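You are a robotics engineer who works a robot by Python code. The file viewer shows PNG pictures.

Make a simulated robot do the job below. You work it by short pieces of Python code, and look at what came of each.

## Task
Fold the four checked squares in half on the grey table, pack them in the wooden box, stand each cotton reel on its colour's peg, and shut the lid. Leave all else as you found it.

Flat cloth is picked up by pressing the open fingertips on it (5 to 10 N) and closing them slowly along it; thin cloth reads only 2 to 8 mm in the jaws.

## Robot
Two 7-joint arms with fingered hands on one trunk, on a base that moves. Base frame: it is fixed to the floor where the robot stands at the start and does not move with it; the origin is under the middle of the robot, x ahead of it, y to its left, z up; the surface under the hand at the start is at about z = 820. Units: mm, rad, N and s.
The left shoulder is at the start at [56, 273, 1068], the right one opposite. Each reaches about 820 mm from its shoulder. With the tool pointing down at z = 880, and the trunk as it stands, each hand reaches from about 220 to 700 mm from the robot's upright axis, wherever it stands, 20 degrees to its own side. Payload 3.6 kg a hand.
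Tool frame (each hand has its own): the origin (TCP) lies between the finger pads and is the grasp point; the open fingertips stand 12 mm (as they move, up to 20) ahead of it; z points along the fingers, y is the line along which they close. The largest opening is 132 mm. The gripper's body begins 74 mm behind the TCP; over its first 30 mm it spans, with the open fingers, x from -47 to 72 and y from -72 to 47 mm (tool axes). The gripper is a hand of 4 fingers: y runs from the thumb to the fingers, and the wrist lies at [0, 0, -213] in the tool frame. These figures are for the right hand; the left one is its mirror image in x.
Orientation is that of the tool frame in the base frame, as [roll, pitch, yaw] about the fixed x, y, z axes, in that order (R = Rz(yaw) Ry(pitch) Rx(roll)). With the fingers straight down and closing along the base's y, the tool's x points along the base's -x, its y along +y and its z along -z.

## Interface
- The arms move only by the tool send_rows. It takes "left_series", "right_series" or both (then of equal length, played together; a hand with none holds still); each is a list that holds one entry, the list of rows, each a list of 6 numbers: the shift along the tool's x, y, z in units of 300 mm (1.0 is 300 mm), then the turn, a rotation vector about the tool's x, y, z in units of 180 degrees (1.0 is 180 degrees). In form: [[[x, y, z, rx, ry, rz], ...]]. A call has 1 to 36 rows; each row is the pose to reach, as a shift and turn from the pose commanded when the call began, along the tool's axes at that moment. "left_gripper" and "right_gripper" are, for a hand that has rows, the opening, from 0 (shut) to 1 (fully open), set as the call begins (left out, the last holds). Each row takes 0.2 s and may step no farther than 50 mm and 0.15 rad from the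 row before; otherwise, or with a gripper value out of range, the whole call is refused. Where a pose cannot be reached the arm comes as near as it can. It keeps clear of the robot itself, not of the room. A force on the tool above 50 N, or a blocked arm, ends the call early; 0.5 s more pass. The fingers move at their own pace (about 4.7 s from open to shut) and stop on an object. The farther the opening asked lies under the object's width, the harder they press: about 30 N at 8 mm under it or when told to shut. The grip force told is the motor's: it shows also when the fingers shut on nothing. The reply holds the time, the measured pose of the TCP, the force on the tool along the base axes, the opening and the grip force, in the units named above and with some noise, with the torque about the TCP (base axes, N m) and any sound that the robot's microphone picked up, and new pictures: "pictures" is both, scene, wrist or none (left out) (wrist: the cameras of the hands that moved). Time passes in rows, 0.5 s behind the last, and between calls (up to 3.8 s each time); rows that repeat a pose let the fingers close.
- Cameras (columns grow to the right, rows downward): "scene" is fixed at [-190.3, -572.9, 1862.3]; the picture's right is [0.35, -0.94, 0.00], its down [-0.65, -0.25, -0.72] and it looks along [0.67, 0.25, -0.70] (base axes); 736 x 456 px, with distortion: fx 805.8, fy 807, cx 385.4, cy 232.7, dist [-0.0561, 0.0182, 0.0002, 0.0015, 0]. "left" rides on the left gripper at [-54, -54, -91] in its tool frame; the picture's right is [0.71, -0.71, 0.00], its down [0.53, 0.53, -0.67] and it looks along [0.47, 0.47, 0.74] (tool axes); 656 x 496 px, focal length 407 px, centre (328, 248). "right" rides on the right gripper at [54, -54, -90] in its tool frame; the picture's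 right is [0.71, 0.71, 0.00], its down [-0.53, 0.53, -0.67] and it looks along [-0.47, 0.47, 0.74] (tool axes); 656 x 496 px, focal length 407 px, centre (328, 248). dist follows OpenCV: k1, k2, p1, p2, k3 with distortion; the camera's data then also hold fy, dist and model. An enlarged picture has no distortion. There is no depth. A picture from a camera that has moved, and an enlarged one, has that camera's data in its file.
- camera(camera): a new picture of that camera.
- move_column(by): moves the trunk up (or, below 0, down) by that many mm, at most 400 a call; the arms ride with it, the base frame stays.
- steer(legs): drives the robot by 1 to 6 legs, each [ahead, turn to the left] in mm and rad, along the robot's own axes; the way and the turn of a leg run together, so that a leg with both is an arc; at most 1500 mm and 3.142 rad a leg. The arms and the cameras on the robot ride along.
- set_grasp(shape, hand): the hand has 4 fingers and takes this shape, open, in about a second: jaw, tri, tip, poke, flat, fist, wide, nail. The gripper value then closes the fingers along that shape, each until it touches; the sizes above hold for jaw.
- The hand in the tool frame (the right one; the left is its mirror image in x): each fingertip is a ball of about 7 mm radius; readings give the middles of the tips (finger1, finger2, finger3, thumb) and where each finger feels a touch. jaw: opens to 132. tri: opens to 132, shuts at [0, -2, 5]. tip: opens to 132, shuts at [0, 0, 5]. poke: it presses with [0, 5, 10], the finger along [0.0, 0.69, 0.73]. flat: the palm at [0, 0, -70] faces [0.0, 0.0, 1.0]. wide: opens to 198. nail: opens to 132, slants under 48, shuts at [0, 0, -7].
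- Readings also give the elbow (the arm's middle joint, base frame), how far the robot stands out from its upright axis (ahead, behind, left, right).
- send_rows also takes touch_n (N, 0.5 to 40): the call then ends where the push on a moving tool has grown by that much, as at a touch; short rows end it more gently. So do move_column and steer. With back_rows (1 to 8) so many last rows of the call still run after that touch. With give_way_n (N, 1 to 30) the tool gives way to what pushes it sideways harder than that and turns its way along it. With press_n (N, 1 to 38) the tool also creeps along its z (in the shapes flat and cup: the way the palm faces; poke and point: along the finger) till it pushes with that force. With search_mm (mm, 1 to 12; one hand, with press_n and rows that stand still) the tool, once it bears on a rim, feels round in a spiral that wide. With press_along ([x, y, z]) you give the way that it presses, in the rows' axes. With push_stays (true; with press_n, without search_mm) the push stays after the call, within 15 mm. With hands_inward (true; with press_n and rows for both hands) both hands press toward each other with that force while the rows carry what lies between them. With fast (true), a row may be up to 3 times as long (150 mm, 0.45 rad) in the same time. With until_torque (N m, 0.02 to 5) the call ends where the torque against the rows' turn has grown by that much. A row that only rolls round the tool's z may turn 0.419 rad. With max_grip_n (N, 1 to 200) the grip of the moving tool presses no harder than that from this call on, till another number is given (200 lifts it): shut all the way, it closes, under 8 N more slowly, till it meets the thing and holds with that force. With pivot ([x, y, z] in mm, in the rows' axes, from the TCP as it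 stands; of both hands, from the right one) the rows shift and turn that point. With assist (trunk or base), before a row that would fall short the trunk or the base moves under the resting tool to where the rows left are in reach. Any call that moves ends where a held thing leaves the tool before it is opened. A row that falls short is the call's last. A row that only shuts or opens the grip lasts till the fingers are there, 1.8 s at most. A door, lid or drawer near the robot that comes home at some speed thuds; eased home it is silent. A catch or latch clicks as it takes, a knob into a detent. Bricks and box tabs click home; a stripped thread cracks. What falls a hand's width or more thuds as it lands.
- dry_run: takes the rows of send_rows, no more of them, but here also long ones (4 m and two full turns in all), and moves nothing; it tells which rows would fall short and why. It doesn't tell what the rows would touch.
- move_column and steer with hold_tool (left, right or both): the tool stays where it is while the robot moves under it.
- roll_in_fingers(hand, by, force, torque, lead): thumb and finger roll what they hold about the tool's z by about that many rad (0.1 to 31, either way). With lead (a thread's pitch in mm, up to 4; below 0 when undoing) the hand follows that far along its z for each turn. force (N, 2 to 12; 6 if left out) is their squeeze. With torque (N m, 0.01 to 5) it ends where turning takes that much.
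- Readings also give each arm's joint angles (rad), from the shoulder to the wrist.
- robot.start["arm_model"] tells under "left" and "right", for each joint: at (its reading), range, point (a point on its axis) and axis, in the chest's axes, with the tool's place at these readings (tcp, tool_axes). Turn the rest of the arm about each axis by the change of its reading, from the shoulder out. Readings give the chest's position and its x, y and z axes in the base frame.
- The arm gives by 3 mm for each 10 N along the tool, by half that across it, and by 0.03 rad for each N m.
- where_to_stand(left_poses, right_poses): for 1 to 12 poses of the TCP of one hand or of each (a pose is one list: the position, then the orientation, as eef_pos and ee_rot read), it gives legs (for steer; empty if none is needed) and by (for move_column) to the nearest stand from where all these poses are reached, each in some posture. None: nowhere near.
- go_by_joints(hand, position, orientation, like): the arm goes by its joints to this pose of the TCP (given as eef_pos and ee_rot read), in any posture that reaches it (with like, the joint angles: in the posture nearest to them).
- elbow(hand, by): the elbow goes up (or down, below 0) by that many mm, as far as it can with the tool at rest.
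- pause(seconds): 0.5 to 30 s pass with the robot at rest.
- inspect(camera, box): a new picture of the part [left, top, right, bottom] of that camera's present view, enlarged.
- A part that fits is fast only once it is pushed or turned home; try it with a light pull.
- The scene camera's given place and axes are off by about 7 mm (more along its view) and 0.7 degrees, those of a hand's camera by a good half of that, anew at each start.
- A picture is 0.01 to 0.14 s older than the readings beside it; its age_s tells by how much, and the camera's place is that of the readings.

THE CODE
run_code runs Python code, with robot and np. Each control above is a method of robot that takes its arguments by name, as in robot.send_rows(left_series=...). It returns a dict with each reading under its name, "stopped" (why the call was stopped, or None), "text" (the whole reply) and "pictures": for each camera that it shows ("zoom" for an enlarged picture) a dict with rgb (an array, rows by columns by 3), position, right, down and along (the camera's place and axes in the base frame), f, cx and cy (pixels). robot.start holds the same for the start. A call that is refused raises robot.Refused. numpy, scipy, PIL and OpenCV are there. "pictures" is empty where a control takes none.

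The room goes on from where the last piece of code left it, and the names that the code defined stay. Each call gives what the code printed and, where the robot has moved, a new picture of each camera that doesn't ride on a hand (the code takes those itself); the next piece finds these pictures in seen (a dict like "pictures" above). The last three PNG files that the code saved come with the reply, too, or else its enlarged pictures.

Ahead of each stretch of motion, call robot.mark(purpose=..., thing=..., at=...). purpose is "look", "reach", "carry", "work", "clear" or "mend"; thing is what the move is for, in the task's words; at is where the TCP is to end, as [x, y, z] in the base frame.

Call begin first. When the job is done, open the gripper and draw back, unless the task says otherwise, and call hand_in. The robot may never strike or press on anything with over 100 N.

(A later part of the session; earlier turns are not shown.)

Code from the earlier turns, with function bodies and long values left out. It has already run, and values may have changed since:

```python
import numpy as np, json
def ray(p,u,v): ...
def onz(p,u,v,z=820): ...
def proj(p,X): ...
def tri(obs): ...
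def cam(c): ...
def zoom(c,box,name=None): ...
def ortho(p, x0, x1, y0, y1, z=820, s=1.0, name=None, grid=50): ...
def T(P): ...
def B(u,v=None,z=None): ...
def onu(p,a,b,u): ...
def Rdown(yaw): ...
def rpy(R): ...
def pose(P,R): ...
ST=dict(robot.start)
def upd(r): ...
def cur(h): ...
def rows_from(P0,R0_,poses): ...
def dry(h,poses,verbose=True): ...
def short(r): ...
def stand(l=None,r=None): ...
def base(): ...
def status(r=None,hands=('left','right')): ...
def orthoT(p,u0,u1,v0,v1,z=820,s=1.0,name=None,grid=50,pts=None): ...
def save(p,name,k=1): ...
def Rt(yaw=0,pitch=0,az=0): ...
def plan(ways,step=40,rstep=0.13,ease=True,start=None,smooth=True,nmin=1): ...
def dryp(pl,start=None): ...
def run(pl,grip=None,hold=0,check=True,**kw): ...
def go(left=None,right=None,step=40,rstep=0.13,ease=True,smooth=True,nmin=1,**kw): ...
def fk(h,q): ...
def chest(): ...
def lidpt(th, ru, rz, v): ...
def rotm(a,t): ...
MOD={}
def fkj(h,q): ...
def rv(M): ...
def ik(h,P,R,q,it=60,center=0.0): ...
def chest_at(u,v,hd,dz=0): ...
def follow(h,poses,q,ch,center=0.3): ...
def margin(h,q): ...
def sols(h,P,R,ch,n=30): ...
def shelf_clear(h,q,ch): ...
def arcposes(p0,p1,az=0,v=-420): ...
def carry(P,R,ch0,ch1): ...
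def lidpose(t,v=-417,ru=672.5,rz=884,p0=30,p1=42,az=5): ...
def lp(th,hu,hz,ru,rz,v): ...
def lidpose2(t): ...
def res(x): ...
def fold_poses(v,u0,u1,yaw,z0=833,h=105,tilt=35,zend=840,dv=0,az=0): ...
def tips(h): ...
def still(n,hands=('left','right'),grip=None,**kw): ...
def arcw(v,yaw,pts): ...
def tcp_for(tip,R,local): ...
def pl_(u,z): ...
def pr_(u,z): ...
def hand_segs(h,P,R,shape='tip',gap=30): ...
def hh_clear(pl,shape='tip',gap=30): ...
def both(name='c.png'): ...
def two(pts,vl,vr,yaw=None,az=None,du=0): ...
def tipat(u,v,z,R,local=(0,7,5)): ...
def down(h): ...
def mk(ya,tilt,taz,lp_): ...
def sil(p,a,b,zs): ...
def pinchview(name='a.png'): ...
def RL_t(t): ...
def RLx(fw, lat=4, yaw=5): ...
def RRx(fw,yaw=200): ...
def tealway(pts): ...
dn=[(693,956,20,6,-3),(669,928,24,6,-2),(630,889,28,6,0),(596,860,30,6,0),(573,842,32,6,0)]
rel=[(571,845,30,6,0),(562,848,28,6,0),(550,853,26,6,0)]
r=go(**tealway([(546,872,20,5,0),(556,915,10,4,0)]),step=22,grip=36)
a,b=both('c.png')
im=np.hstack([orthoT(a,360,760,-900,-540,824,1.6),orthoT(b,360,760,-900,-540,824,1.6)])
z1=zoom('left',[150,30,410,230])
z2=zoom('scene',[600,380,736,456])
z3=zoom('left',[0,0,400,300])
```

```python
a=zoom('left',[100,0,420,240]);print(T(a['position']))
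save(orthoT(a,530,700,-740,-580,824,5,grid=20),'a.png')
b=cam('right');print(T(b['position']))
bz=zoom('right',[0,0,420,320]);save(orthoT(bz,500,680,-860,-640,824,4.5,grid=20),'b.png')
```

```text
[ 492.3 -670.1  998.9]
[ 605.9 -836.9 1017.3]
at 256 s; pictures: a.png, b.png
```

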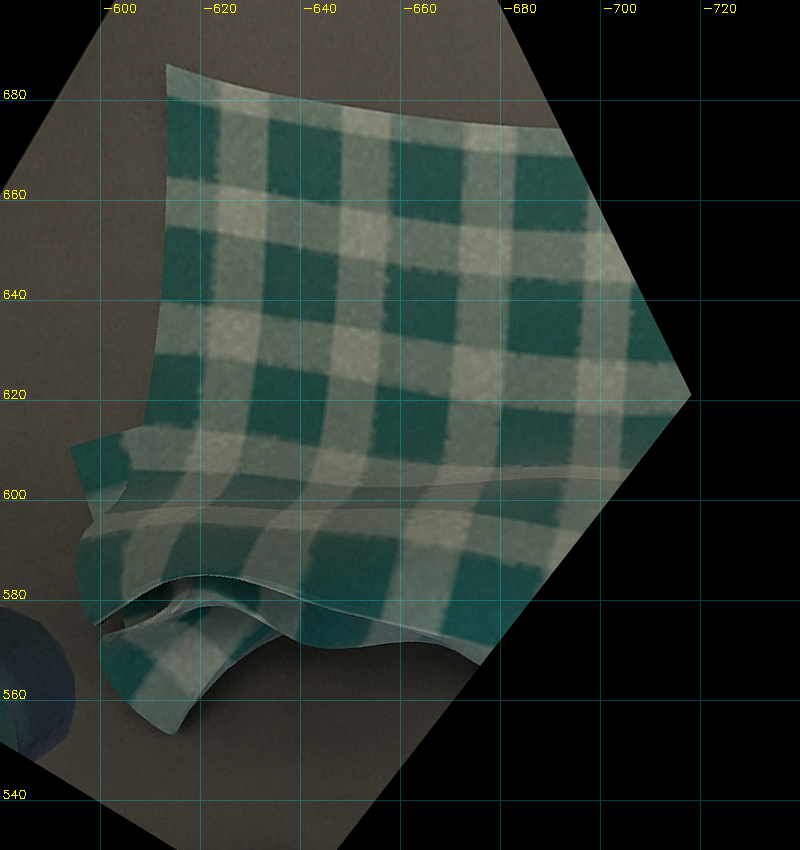

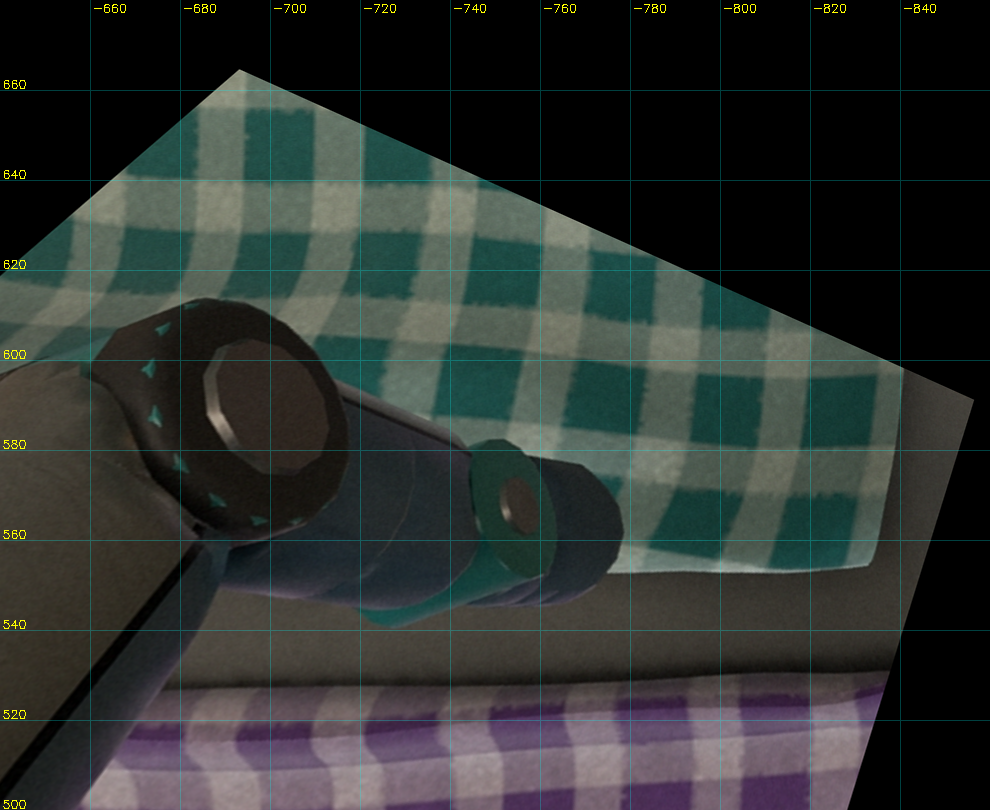

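```python
print(np.round(MOD['left']['lo'],2),np.round(MOD['left']['hi'],2));print(np.round(MOD['right']['lo'],2),np.round(MOD['right']['hi'],2))
ch=chest();print(T(ch[0]),np.round(T(ch[1][:,0]),3))
def simpath(h,ways,q0=None,ch=None,start=None,show=True):
    ch=chest() if ch is None else ch
    q=np.array(ST[h+'_joint angles']) if q0 is None else q0
    st=start if start is not None else cur(h);out=[]
    for w in ways:
        pl=plan({h:[w]},step=25,rstep=0.1,ease=False,start={h:st})[h]
        o=follow(h,pl,q,ch);dq=max(np.abs(b[0]-a).max() for a,b in zip([q]+[x[0] for x in o[:-1]],o))
        q=o[-1][0];st=w
        out.append((max(x[1] for x in o),min(margin(h,x[0]) for x in o),min(shelf_clear(h,x[0],ch) for x in o),dq))
        if show: print('  ',T(w[0]),'err %.0f marg %.2f shelf %.0f dq %.2f'%out[-1],np.round(q,2).tolist(),o[-1][2])
    return q,out
for yl in (45,-45):
    print('left',yl)
    simpath('left',[(B(570,-645,847),Rt(yl,6,-85)),(B(600,-600,985),Rt(yl,15,-20)),(B(620,-450,1020),Rt(yl,25,0)),(B(740,-315,1020),Rt(yl,45,0)),(B(892,-315,985),Rt(yl,62,0)),(B(890,-315,955),Rt(yl,62,0)),(B(835,-315,890),Rt(yl,45,0)),(B(778,-315,848),Rt(yl,20,0))])
for yr in (225,135):
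    print('right',yr)
    simpath('right',[(B(570,-810,840),Rt(yr,0,0)),(B(600,-770,985),Rt(yr,15,0)),(B(620,-630,1020),Rt(yr,25,10)),(B(740,-500,1020),Rt(yr,45,20)),(B(892,-500,985),Rt(yr,68,22)),(B(890,-500,955),Rt(yr,68,22)),(B(835,-500,890),Rt(yr,50,20)),(B(778,-500,848),Rt(yr,25,15))])
```

```text
[-1.1 -0.4 -2.6  0.  -2.9 -2.  -3. ] [3.  2.6 2.6 2.5 2.9 2.  3. ]
[-1.1 -0.4 -2.6  0.  -2.9 -2.  -3. ] [3.  2.6 2.6 2.5 2.9 2.  3. ]
[ 131.9 -502.5 1013. ] [ 1.  -0.1 -0.1]
left 45
   [ 570. -645.  847.] err 0 marg 0.59 shelf 182 dq 0.10 [1.96, 0.19, -1.56, 1.11, -1.2, 1.29, -1.01] [ 478.3 -350.5 1098.9]
   [ 600. -600.  985.] err 0 marg 0.63 shelf 182 dq 0.04 [2.19, 0.41, -1.53, 1.26, -1.23, 1.38, -0.99] [ 459.3 -305.6 1189.3]
   [ 620. -450. 1020.] err 0 marg 0.60 shelf 159 dq 0.08 [2.22, 0.84, -1.57, 1.72, -1.4, 1.4, -0.95] [ 443.2 -173.9 1220. ]
   [ 740. -315. 1020.] err 0 marg 0.62 shelf 61 dq 0.06 [1.99, 1.15, -1.54, 1.77, -1.87, 1.21, -1.12] [ 430.8  -72.8 1167.7]
   [ 892. -315.  985.] err 0 marg 0.62 shelf 49 dq 0.10 [1.84, 0.89, -1.67, 1.27, -2.24, 0.8, -1.06] [ 480.9 -133.7 1119.1]
   [ 890. -315.  955.] err 0 marg 0.55 shelf 85 dq 0.05 [1.81, 0.88, -1.71, 1.3, -2.31, 0.78, -0.97] [ 483.5 -132.8 1108.7]
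   [ 835. -315.  890.] err 0 marg 0.63 shelf 102 dq 0.08 [1.76, 0.92, -1.64, 1.41, -2.03, 0.92, -1.15] [ 480.5 -117.4 1097.2]
   [ 778. -315.  848.] err 0 marg 0.81 shelf 107 dq 0.10 [1.7, 0.87, -1.53, 1.28, -1.61, 1.2, -1.48] [ 487.3 -127.1 1081.1]
left -45
   [ 570. -645.  847.] err 0 marg 0.45 shelf 180 dq 0.12 [1.87, 0.18, -1.41, 1.11, -1.35, 1.39, -2.55] [ 484.2 -346.2 1076. ]
   [ 600. -600.  985.] err 0 marg 0.47 shelf 176 dq 0.04 [2.11, 0.4, -1.41, 1.26, -1.34, 1.47, -2.53] [ 469.8 -303.2 1170.1]
   [ 620. -450. 1020.] err 0 marg 0.49 shelf 157 dq 0.08 [2.17, 0.84, -1.5, 1.72, -1.43, 1.45, -2.52] [ 449.8 -171.8 1209.6]
   [ 740. -315. 1020.] err 0 marg 0.34 shelf 61 dq 0.06 [2.12, 1.15, -1.73, 1.77, -1.82, 1.11, -2.66] [ 421.   -80.5 1192.2]
   [ 892. -315.  985.] err 0 marg 0.35 shelf 49 dq 0.10 [2.01, 0.85, -1.98, 1.27, -2.14, 0.67, -2.49] [ 474.2 -153.1 1154.6]
   [ 890. -315.  955.] err 0 marg 0.56 shelf 81 dq 0.05 [1.95, 0.85, -1.97, 1.29, -2.25, 0.67, -2.4] [ 479.3 -150.6 1139.9]
   [ 835. -315.  890.] err 0 marg 0.36 shelf 97 dq 0.09 [1.93, 0.89, -1.94, 1.4, -1.91, 0.77, -2.64] [ 476.7 -136.8 1135.2]
   [ 778. -315.  848.] err 128 marg 0.08 shelf 84 dq 0.57 [1.64, 1.0, -1.39, 1.35, -1.77, 1.26, -2.92] [ 470.9  -88.3 1078.5]
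right 225
   [ 570. -810.  840.] err 0 marg 0.56 shelf 481 dq 0.12 [1.72, 1.18, -1.57, 1.79, -1.35, 1.36, 0.05] [  359.8 -1001.7  1106.4]
   [ 600. -770.  985.] err 0 marg 0.60 shelf 432 dq 0.05 [2.04, 1.18, -1.55, 1.78, -1.31, 1.41, 0.13] [ 345.2 -979.2 1178.4]
   [ 620. -630. 1020.] err 0 marg 0.62 shelf 311 dq 0.05 [2.13, 0.89, -1.49, 1.7, -1.4, 1.32, 0.41] [ 389.4 -897.6 1200.9]
   [ 740. -500. 1020.] err 0 marg 0.72 shelf 193 dq 0.07 [2.04, 0.5, -1.46, 1.25, -1.74, 1.02, 0.46] [ 439.  -792.7 1156.4]
   [ 892. -500.  985.] err 0 marg 0.45 shelf 197 dq 0.23 [1.85, 0.17, -1.54, 0.49, -1.77, 0.41, 0.15] [ 454.7 -712.5 1063.6]
   [ 890. -500.  955.] err 0 marg 0.49 shelf 248 dq 0.08 [1.82, 0.17, -1.61, 0.54, -1.87, 0.37, 0.31] [ 456.8 -718.6 1053.1]
   [ 835. -500.  890.] err 0 marg 0.61 shelf 250 dq 0.10 [1.82, 0.24, -1.6, 0.78, -1.8, 0.67, 0.3] [ 459.6 -738.4 1060.5]
   [ 778. -500.  848.] err 0 marg 0.39 shelf 215 dq 0.14 [1.82, 0.04, -1.46, 0.42, -1.53, 1.13, -0.08] [ 445.8 -677.1 1045.6]
right 135
   [ 570. -810.  840.] err 0 marg 0.54 shelf 475 dq 0.11 [1.74, 1.18, -1.6, 1.79, -1.34, 1.35, 1.62] [  359.7 -1000.5  1110.3]
   [ 600. -770.  985.] err 0 marg 0.61 shelf 432 dq 0.05 [2.04, 1.18, -1.56, 1.78, -1.31, 1.4, 1.7] [ 344.7 -978.9 1179.5]
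   [ 620. -630. 1020.] err 0 marg 0.63 shelf 311 dq 0.05 [2.14, 0.89, -1.51, 1.7, -1.39, 1.31, 1.98] [ 387.8 -896.9 1203.8]
   [ 740. -500. 1020.] err 0 marg 0.73 shelf 193 dq 0.07 [2.02, 0.5, -1.43, 1.25, -1.76, 1.04, 2.03] [ 440.5 -793.4 1152.6]
   [ 892. -500.  985.] err 0 marg 0.45 shelf 197 dq 0.23 [1.84, 0.16, -1.5, 0.49, -1.8, 0.42, 1.71] [ 454.9 -712.9 1062. ]
   [ 890. -500.  955.] err 0 marg 0.49 shelf 248 dq 0.08 [1.81, 0.17, -1.57, 0.54, -1.9, 0.38, 1.87] [ 457.  -719.3 1051.3]
   [ 835. -500.  890.] err 0 marg 0.61 shelf 250 dq 0.10 [1.81, 0.24, -1.57, 0.78, -1.82, 0.69, 1.86] [ 459.9 -739.3 1057.9]
   [ 778. -500.  848.] err 0 marg 0.39 shelf 215 dq 0.14 [1.82, 0.04, -1.46, 0.43, -1.53, 1.13, 1.49] [ 445.9 -677.2 1045.5]
at 256 s; pictures: none, as the robot has not moved
```

```python
robot.mark(purpose='mend',thing='teal checked square',at=B(568,-652,880).tolist())
upd(robot.set_grasp(shape='jaw',hand='left'));upd(robot.set_grasp(shape='jaw',hand='right'))
status()
pl=plan(dict(left=[(B(562,-628,900),Rt(28,6,-70)),(B(568,-648,882),Rt(45,5,-85))],right=[(B(560,-808,900),Rt(214,4,0)),(B(566,-808,880),Rt(225,0,0))]),step=12,rstep=0.11)
print(len(pl['left']),hh_clear(pl,'jaw',110),hh_clear(pl,'jaw',54),dryp(pl))
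```

```text
left P [ 556.2 -618.1  914.4] z [0.17, -0.08, -0.98] y [0.98, 0.09, 0.16] F [-0.3  0.7  0.2] gap 131.5 grip 0.0 elbow [ 484.7 -314.6 1122.9] q [1.97, 0.32, -1.35, 1.38, -1.44, 1.47, -1.5]
right P [ 552.8 -804.7  915.2] z [0.17, 0.0, -0.98] y [-0.92, -0.35, -0.16] F [ 0.4 -0.1  0.1] gap 131.5 grip 0.2 elbow [  327.6 -1024.9  1117.1] q [1.7, 1.31, -1.3, 1.98, -1.42, 1.48, 0.61]
base (array([ 110.6, -498. ]), -4.7) t 257.9
8 3.0 3.0 every row is in reach
at 258 s; pictures: scene
```

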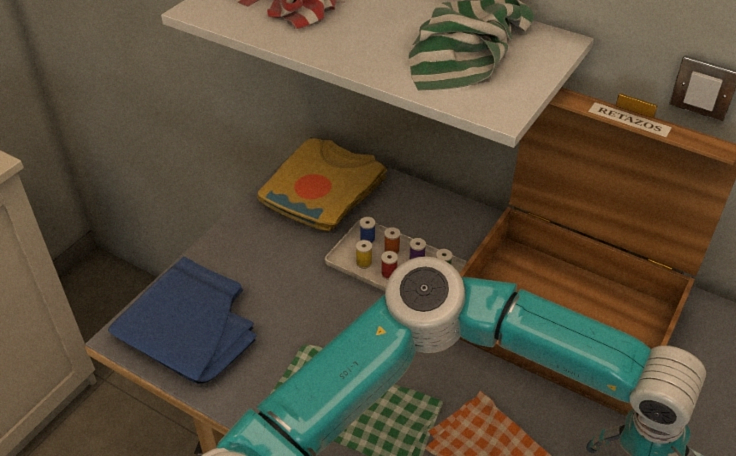

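```python
a0,b0=both('b.png')
pl=plan(dict(left=[(B(562,-628,900),Rt(28,6,-70)),(B(568,-646,882),Rt(45,7,-90))],right=[(B(560,-808,900),Rt(214,5,45)),(B(566,-808,880),Rt(225,6,90))]),step=10,rstep=0.07)
print(len(pl['left']),hh_clear(pl,'jaw',100),hh_clear(pl,'jaw',54))
r=run(pl,grip=54);status(r);a,b=both('c.png')
print(ST['left_fingertips'] if 'left_fingertips' in ST else [k for k in ST])
im=np.hstack([orthoT(a,500,720,-760,-560,835,3,grid=20),orthoT(b,500,720,-880,-680,835,3,grid=20)]);save(im,'a.png')
```

```text
12 19.5 19.5
left P [ 567.8 -646.3  881.2] z [-0.0, -0.12, -0.99] y [0.7, 0.7, -0.09] F [-0.1  0.5  0.5] gap 53.6 grip 0.0 elbow [ 482.2 -344.7 1091.1] q [1.91, 0.2, -1.35, 1.1, -1.33, 1.44, -0.98]
right P [ 566.1 -808.2  879.3] z [0.0, 0.1, -1.0] y [-0.71, -0.7, -0.07] F [ 0.2 -0.3  0.4] gap 54.0 grip 0.0 elbow [  345.4 -1018.4  1089. ] q [1.59, 1.24, -1.28, 1.79, -1.31, 1.49, 0.03]
base (array([ 110.6, -498. ]), -4.7) t 260.7
[[-33.4, -0.2, 5.5], [-0.3, 32.9, 5.0], [33.6, 0.3, 5.0], [0.3, -33.9, 5.3]]
at 261 s; pictures: scene, b.png, c.png, a.png
```

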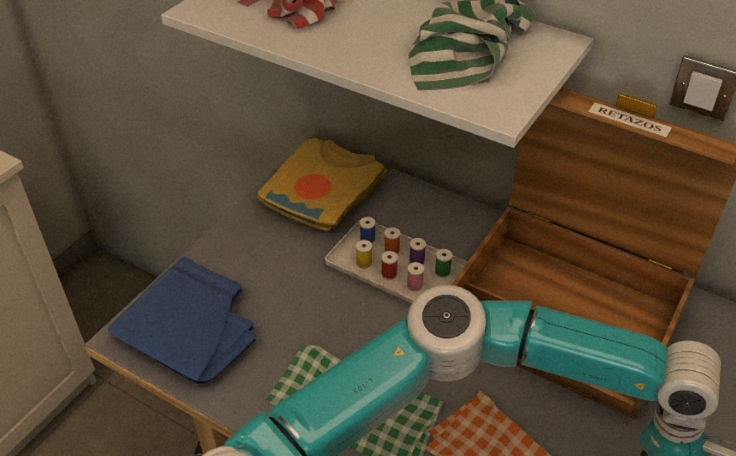

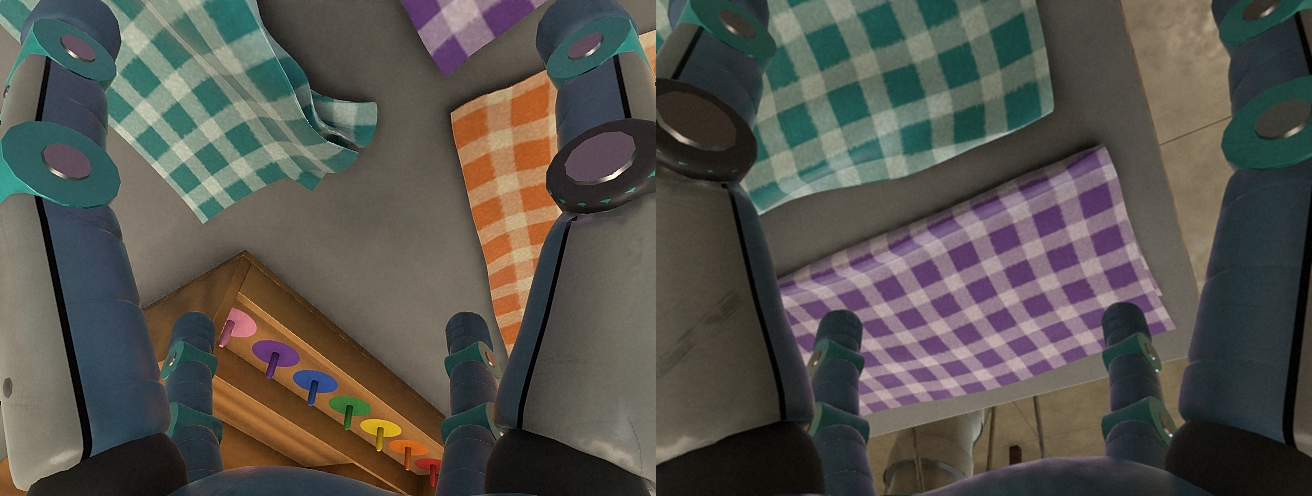

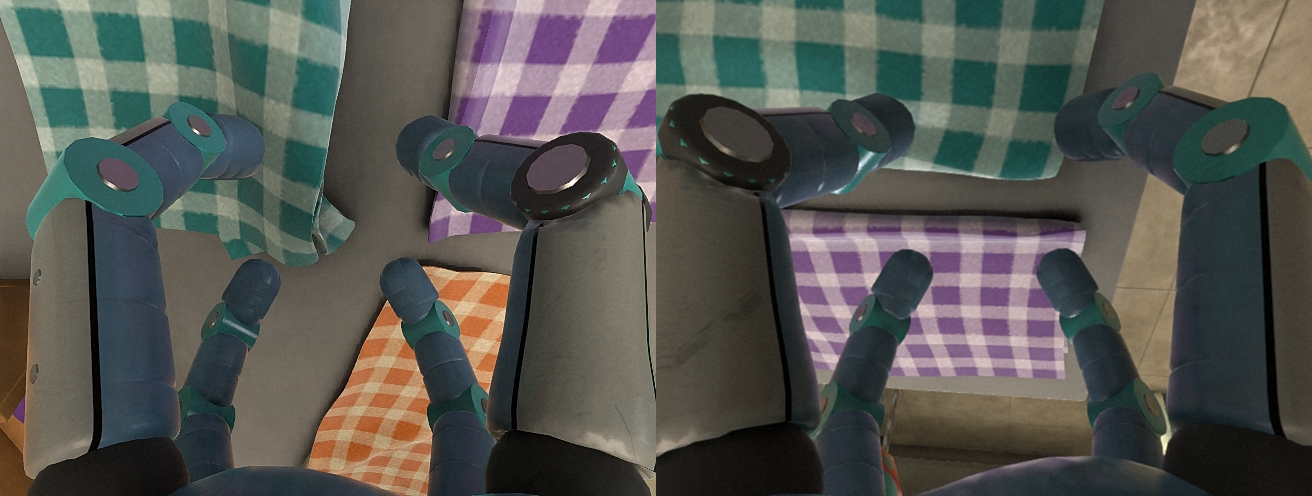

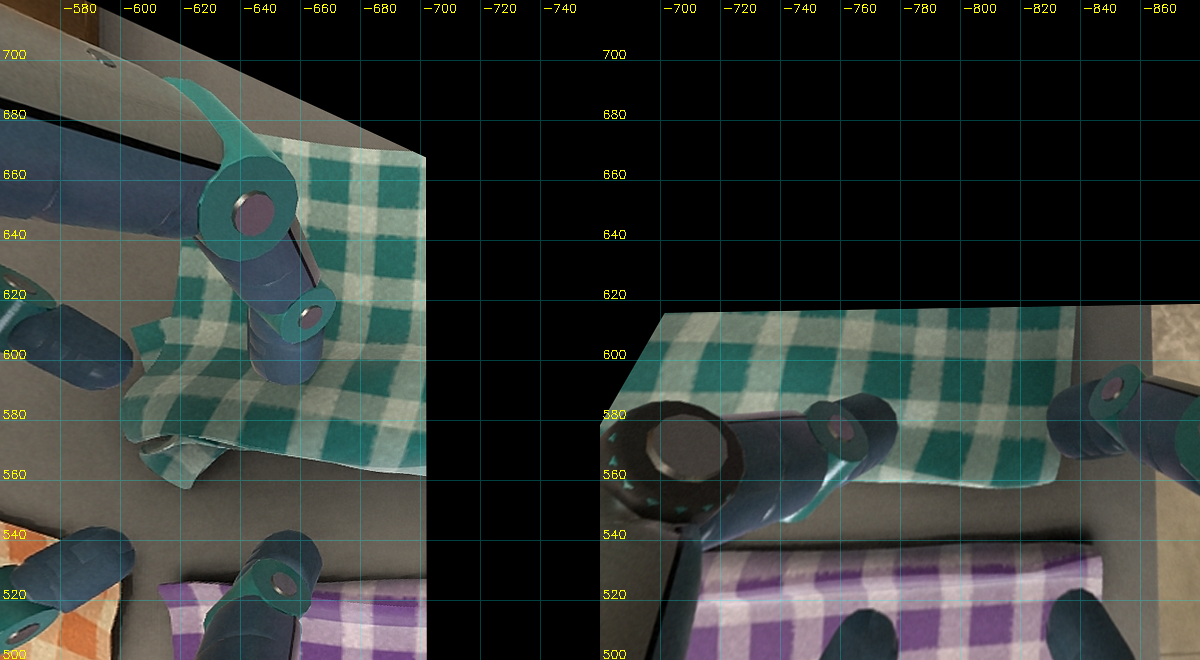

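```python
print('left ridge end',tri([(a0,358,150),(a,318,262)]))
print('left flap',tri([(a0,376,103),(a,355,224)]))
print('right nose corner',tri([(b0,1053-656,108),(b,1058-656,176)]))
print('purple nose corner',tri([(b0,1106-656,145),(b,1085-656,231)]))
zr=zoom('right',[150,0,450,230]);save(zr,'a.png',1.3)
zl=zoom('left',[150,0,450,300]);save(zl,'b.png',1.3)
```

```text
left ridge end (array([ 453.8, -695. ,  832. ]), [1.6, 1.6])
left flap (array([ 435.8, -702.3,  818.4]), [0.3, 0.3])
right nose corner (array([ 397.5, -920.1,  830.1]), [0.2, 0.2])
purple nose corner (array([ 370. , -930.9,  831.6]), [1.4, 1.4])
at 261 s; pictures: a.png, b.png
```

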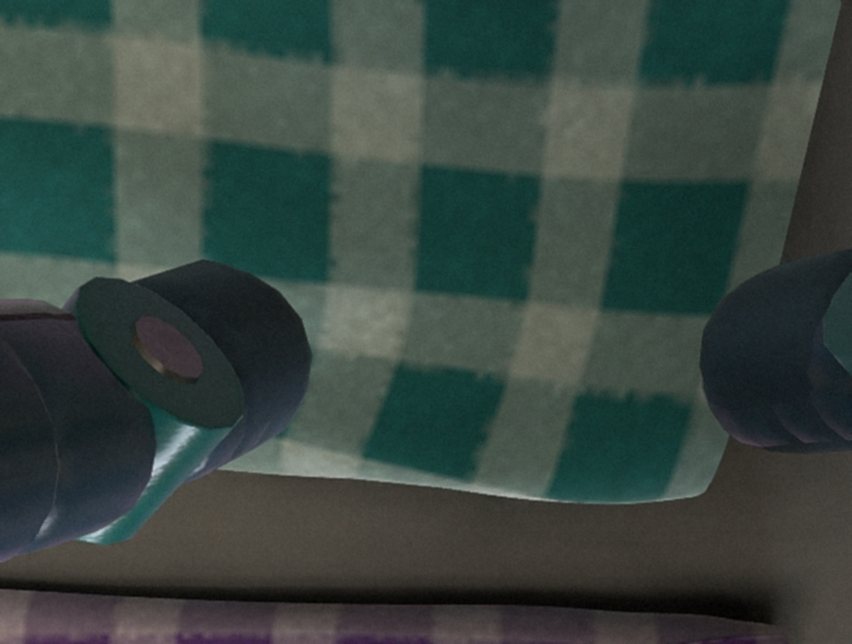

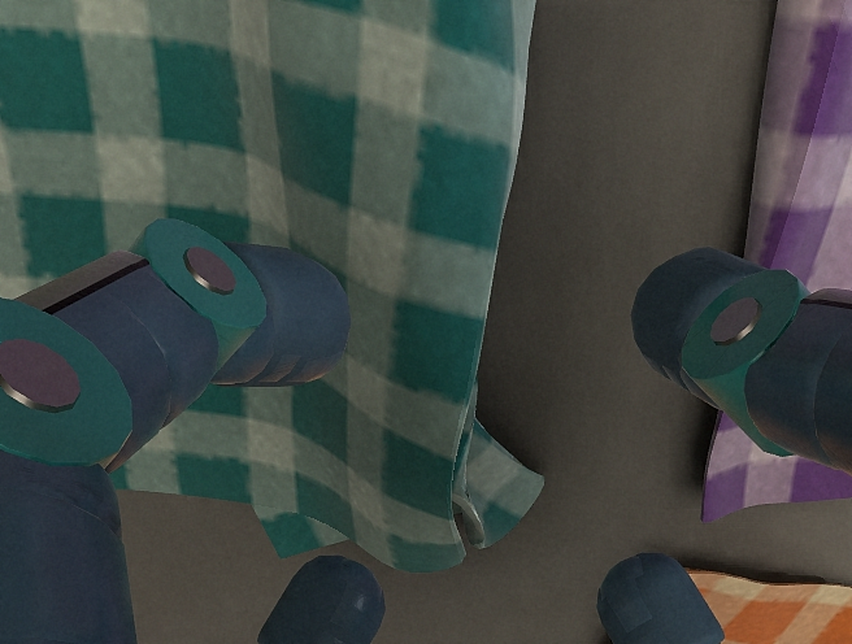

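```python
robot.mark(purpose='mend',thing='teal checked square',at=B(576,-658,842).tolist())
RLp=Rt(45,8,-90);RRp=Rt(225,6,90)
pl=plan(dict(left=[(B(575,-657,860),RLp),(B(575,-658,842),RLp)],right=[(B(570,-809,856),RRp),(B(570,-809,835),RRp)]),step=10)
print(hh_clear(pl,'jaw',54))
r=run(pl,hold=1);status(r);both('b.png')
```

```text
11.6
left P [ 575.  -657.3  842.8] z [0.0, -0.13, -0.99] y [0.71, 0.7, -0.09] F [-0.   0.2  0.4] gap 53.6 grip 0.0 elbow [ 480.9 -354.9 1068.1] q [1.85, 0.14, -1.39, 1.04, -1.37, 1.38, -1.01]
right P [ 570.  -808.8  836.1] z [-0.0, 0.11, -0.99] y [-0.71, -0.7, -0.08] F [0.8 0.2 1.8] gap 54.0 grip 0.0 elbow [  349.5 -1018.6  1072.9] q [1.53, 1.21, -1.34, 1.78, -1.36, 1.4, 0.01]
base (array([ 110.6, -498. ]), -4.7) t 262.2
at 262 s; pictures: scene, b.png
```

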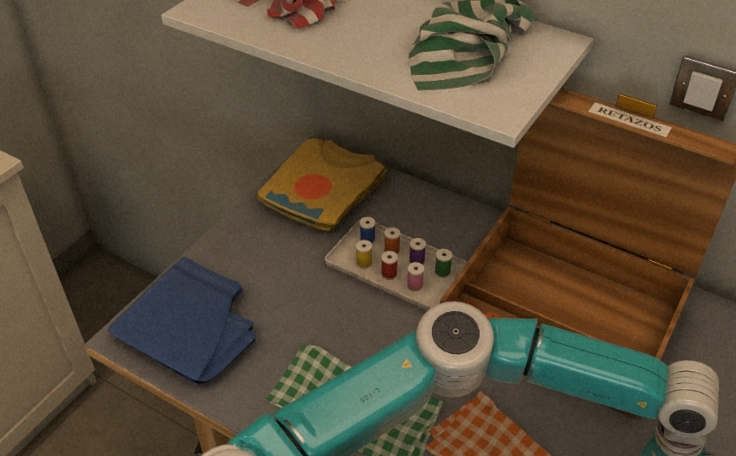

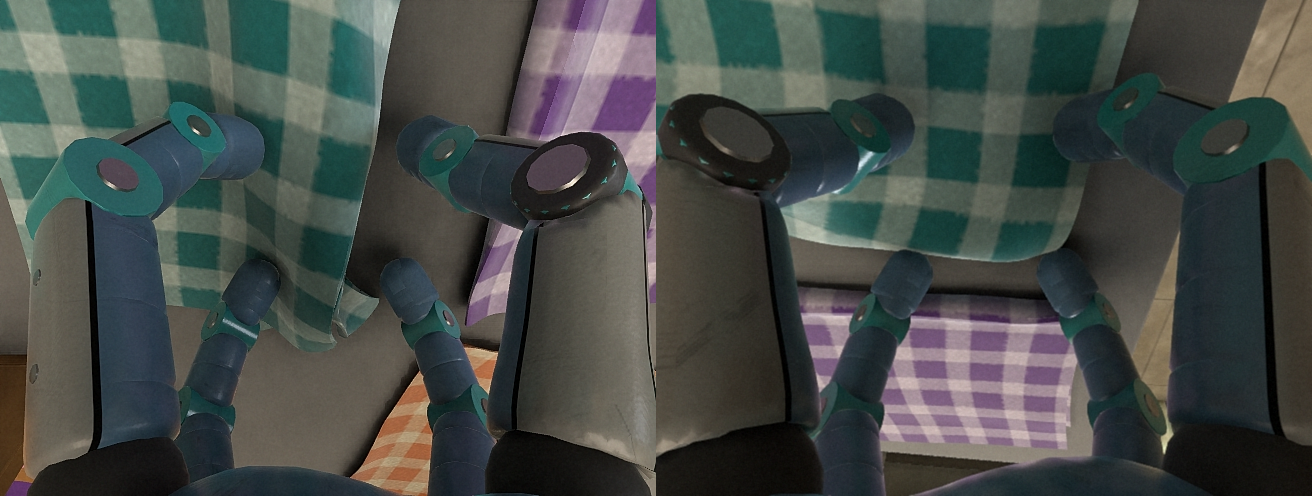

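```python
r=go(left=[(B(575,-658,841),RLp)],right=[(B(570,-808,833),RRp)],nmin=4,grip=0,hold=6,max_grip_n=15)
status(r);print(ST['left_fingertips'],ST['right_fingertips']);pinchview();both('c.png')
```

```text
left P [ 575.8 -657.9  841.2] z [0.0, -0.14, -0.99] y [0.71, 0.7, -0.1] F [-0.1  0.4  1.2] gap 0.0 grip 13.2 elbow [ 481.8 -353.8 1066.1] q [1.84, 0.15, -1.39, 1.04, -1.37, 1.37, -1.02]
right P [ 570.9 -807.9  836.2] z [0.0, 0.11, -0.99] y [-0.71, -0.7, -0.08] F [ 1.3 -2.1  7.4] gap 3.0 grip 10.0 elbow [  350.4 -1018.7  1072.9] q [1.53, 1.21, -1.33, 1.78, -1.37, 1.4, 0.02]
base (array([ 110.6, -498. ]), -4.7) t 264.7
[[-9.9, 0.7, 8.0], [0.0, 9.4, 9.8], [7.0, -0.2, 9.0], [-0.2, -6.6, 7.1]] [[13.8, -0.5, 6.0], [0.3, 7.4, 6.2], [-12.8, 0.2, 6.8], [-0.2, -8.1, 6.4]]
at 265 s; pictures: scene, a.png, c.png
```

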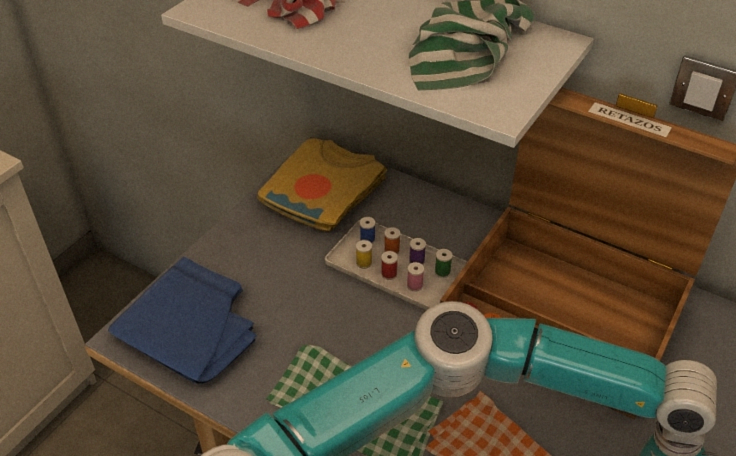

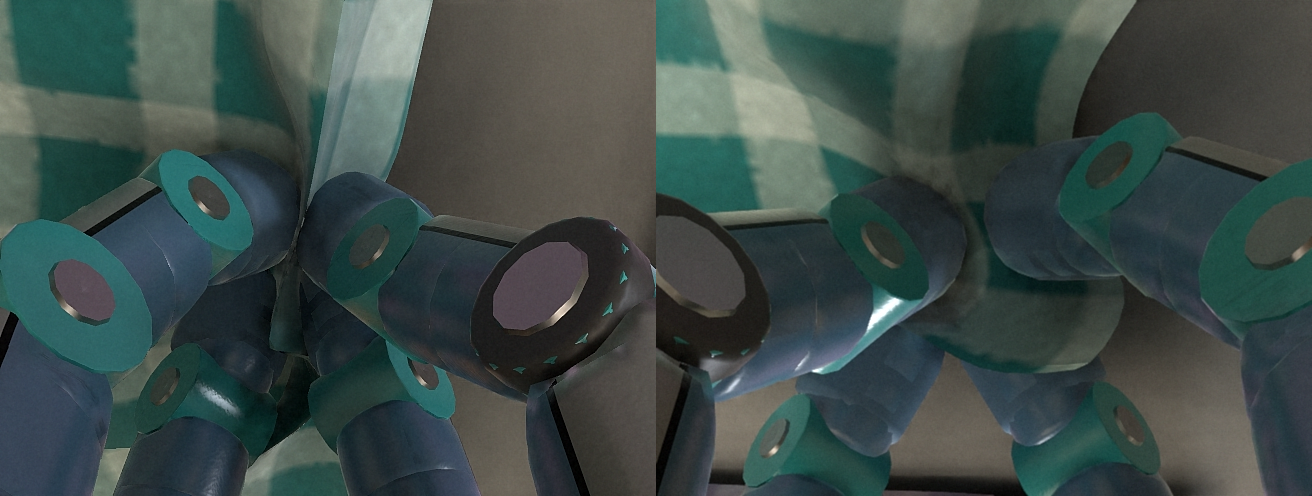

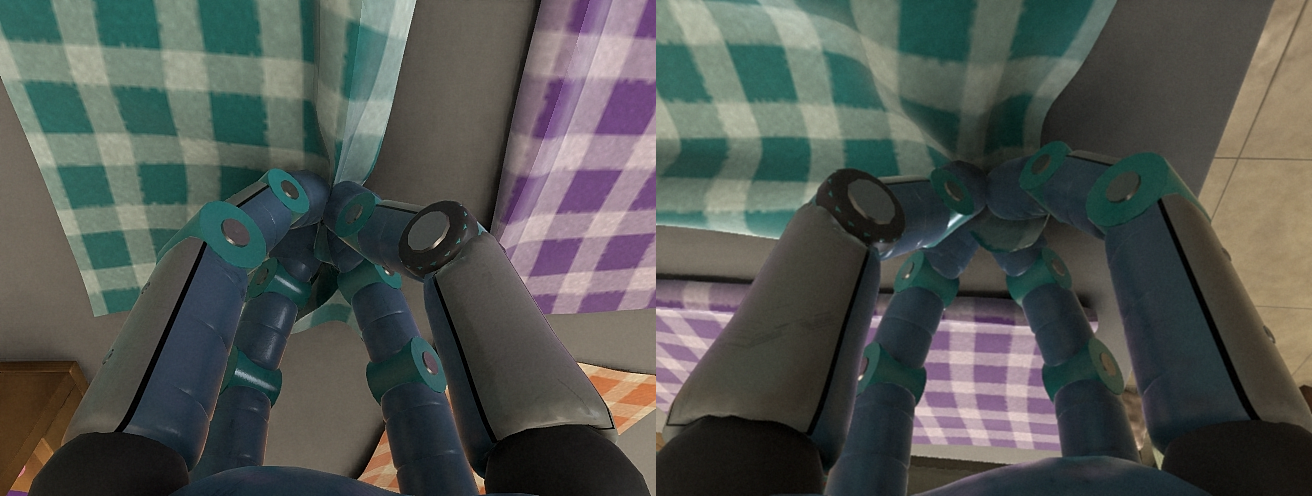

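```python
def RJ(yaw,fw,lat):
    t=np.hypot(fw,lat);az=np.degrees(np.arctan2(lat,fw));return Rt(yaw,t,az)
def jw(pts,vl,vr,yl=45,yr=225,dul=0,dur=0):
    # pts: (u,z,forward lean,left lateral lean,right lateral lean,dv)
    return dict(left=[(B(u+dul,vl+dv,z),RJ(yl,f,ll)) for u,z,f,ll,lr,dv in pts],right=[(B(u+dur,vr+dv,z),RJ(yr,f,lr)) for u,z,f,ll,lr,dv in pts])
best=None
for dv,f,ll in [(14,20,-10),(16,22,-14),(18,24,-18),(20,26,-22)]:
    up=[(582,875,2,-9,6,2),(620,945,f*0.5,ll*0.8,4,dv*0.6),(670,978,f*0.85,ll,2,dv),(692,980,f,ll,2,dv)]
    pl=plan(jw(up,-658,-809,dur=-4),step=26);t=dryp(pl);print(dv,f,ll,hh_clear(pl,'jaw',0),t[:150])
    if 'short' not in t: best=pl;break
if best:
    robot.mark(purpose='mend',thing='teal checked square',at=best['left'][-1][0].tolist())
    r=run(best,hold=2);status(r);pinchview();both('c.png');zoom('scene',[560,300,736,456],'b.png')
```

```text
14 20 -10 7.0 every row is in reach
left P [ 692.4 -644.   979.3] z [0.34, -0.17, -0.92] y [0.69, 0.72, 0.12] F [0.2 1.2 0.3] gap 0.0 grip 15.3 elbow [ 460.4 -370.  1130.1] q [2.06, 0.15, -1.36, 0.7, -1.47, 1.39, -1.27]
right P [ 687.4 -794.2  975.9] z [0.34, 0.03, -0.94] y [-0.66, -0.7, -0.26] F [ 0.7 -0.2  0.1] gap 1.1 grip 14.7 elbow [ 383.3 -968.9 1123.2] q [1.78, 1.06, -1.28, 1.46, -1.51, 1.45, -0.07]
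base (array([ 110.6, -498. ]), -4.7) t 267.8
at 268 s; pictures: scene, a.png, c.png, b.png
```

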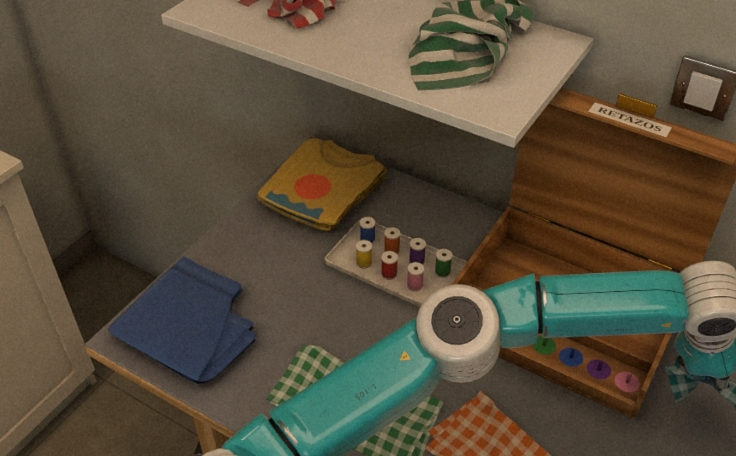

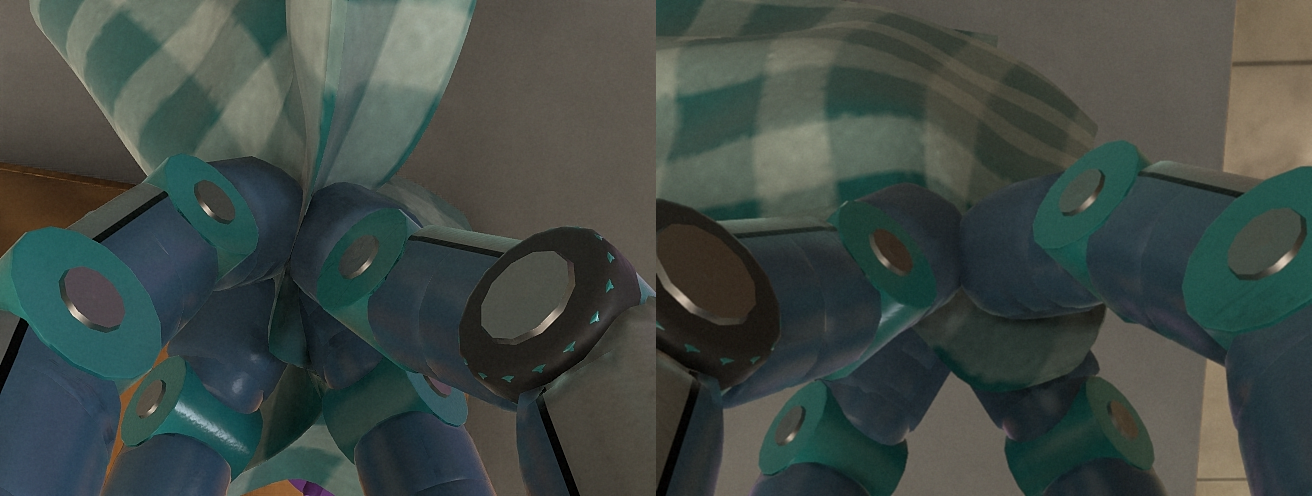

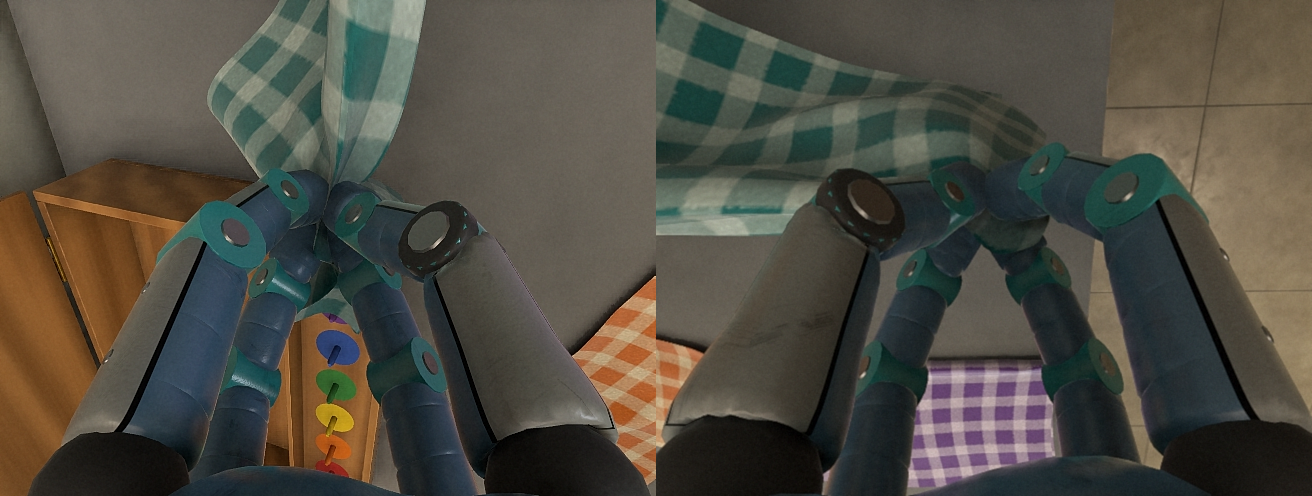

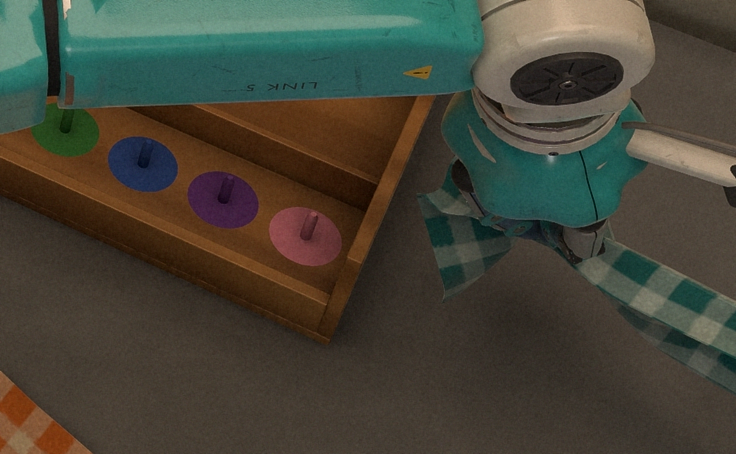

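```python
a,b=both('c.png');s=zoom('scene',[636,340,736,430],'b.png')
def atdist(p,x,y,C,L):
    o,d=ray(p,x,y);w=o-C;bq=w@d;disc=bq*bq-(w@w-L*L)
    if disc<0: return None
    return [T(o+d*(-bq+sg*np.sqrt(disc))) for sg in(-1,1)]
Pl=cur('left')[0];Pr=cur('right')[0]
print(atdist(a,208,95,Pl,120),atdist(a,280,0,Pl,128))
zl=zoom('left',[180,150,480,400]);save(zl,'a.png',1.4)
print(s['rgb'].shape)
```

```text
[array([ 658.2, -704.7, 1077. ]), array([ 782.3, -660.6,  901.6])] [array([ 654.5, -704.4, 1085.5]), array([ 752.3, -700.6,  881.4])]
(454, 736, 3)
at 268 s; pictures: c.png, b.png, a.png
```

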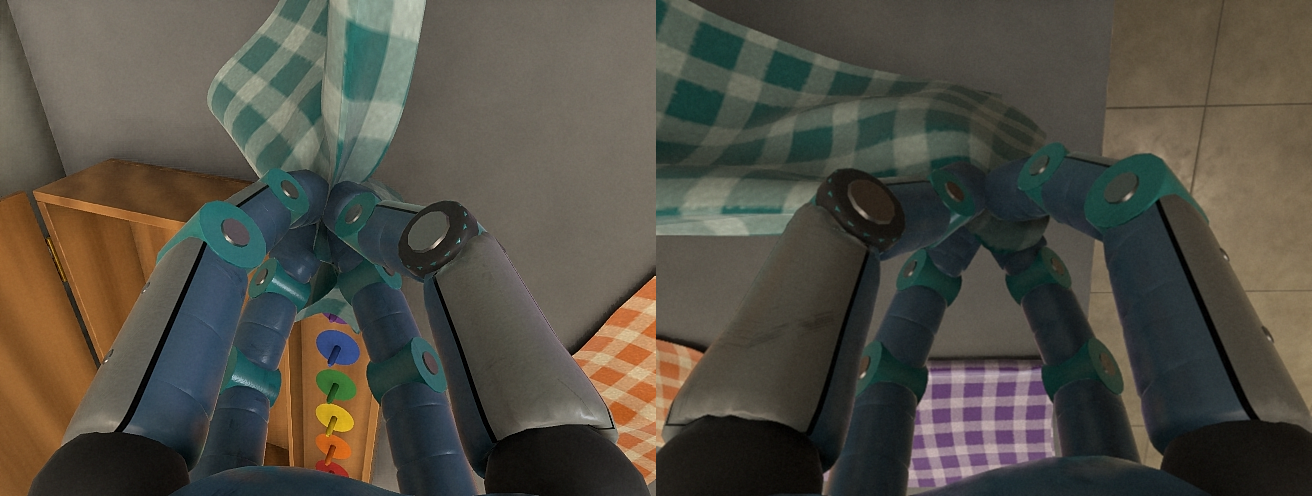

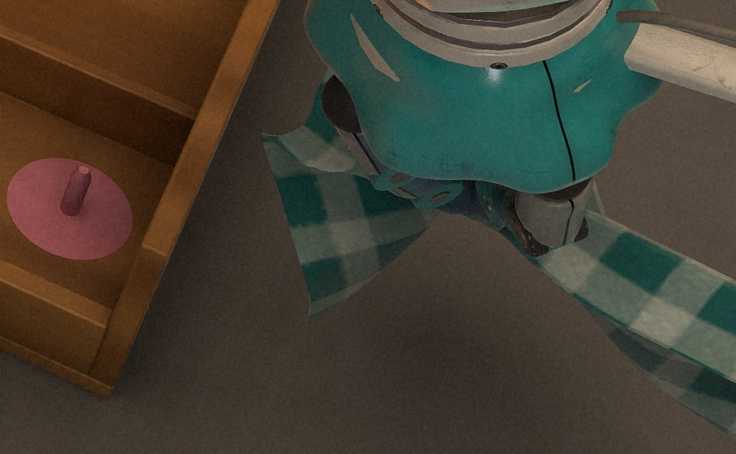

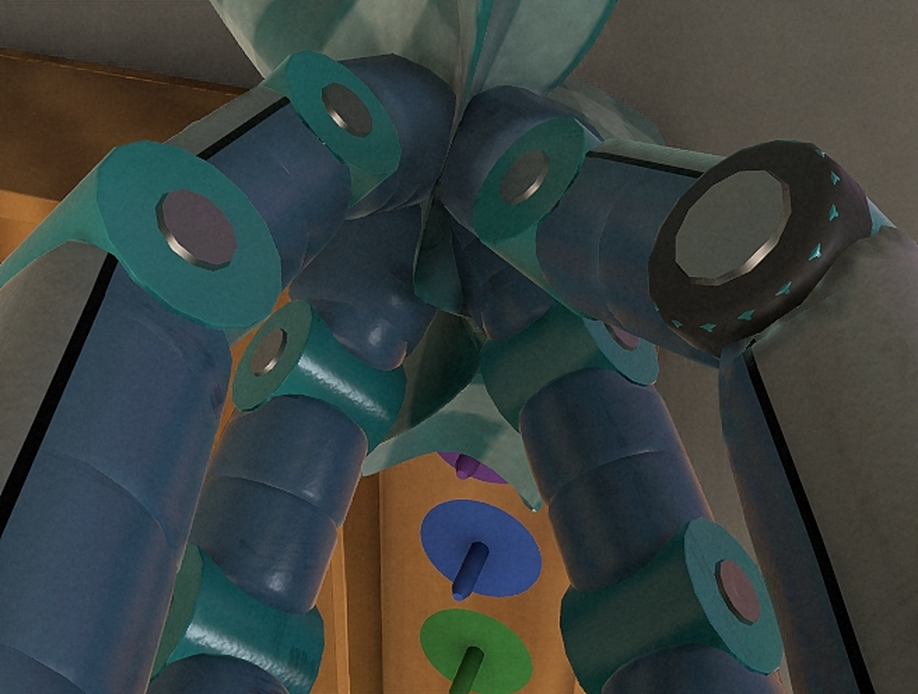

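```python
dn=[(688,940,18,-9,3,10),(660,897,18,-8,4,8),(615,862,20,-8,5,8),(576,843,22,-8,5,8)]
pl=plan(jw(dn,-658,-810,dur=-3),step=20);print(hh_clear(pl,'jaw',0))
robot.mark(purpose='mend',thing='teal checked square',at=pl['left'][-1][0].tolist())
r=run(pl,hold=1);status(r);both('c.png');zoom('scene',[600,370,736,456],'b.png')
```

```text
7.5
left P [ 575.2 -649.8  843.5] z [0.37, -0.13, -0.92] y [0.68, 0.72, 0.17] F [-0.3  0.9  1. ] gap 0.0 grip 14.7 elbow [ 485.6 -335.9 1089. ] q [1.9, 0.23, -1.48, 1.43, -1.75, 1.28, -0.63]
right P [ 572.9 -802.1  842.8] z [0.37, 0.09, -0.92] y [-0.65, -0.69, -0.33] F [ 0.4 -0.1  0.4] gap 1.1 grip 15.1 elbow [  312.7 -1044.7  1077. ] q [1.48, 1.35, -1.31, 2.12, -1.76, 1.16, 0.29]
base (array([ 110.6, -498. ]), -4.7) t 270.8
at 271 s; pictures: scene, c.png, b.png
```

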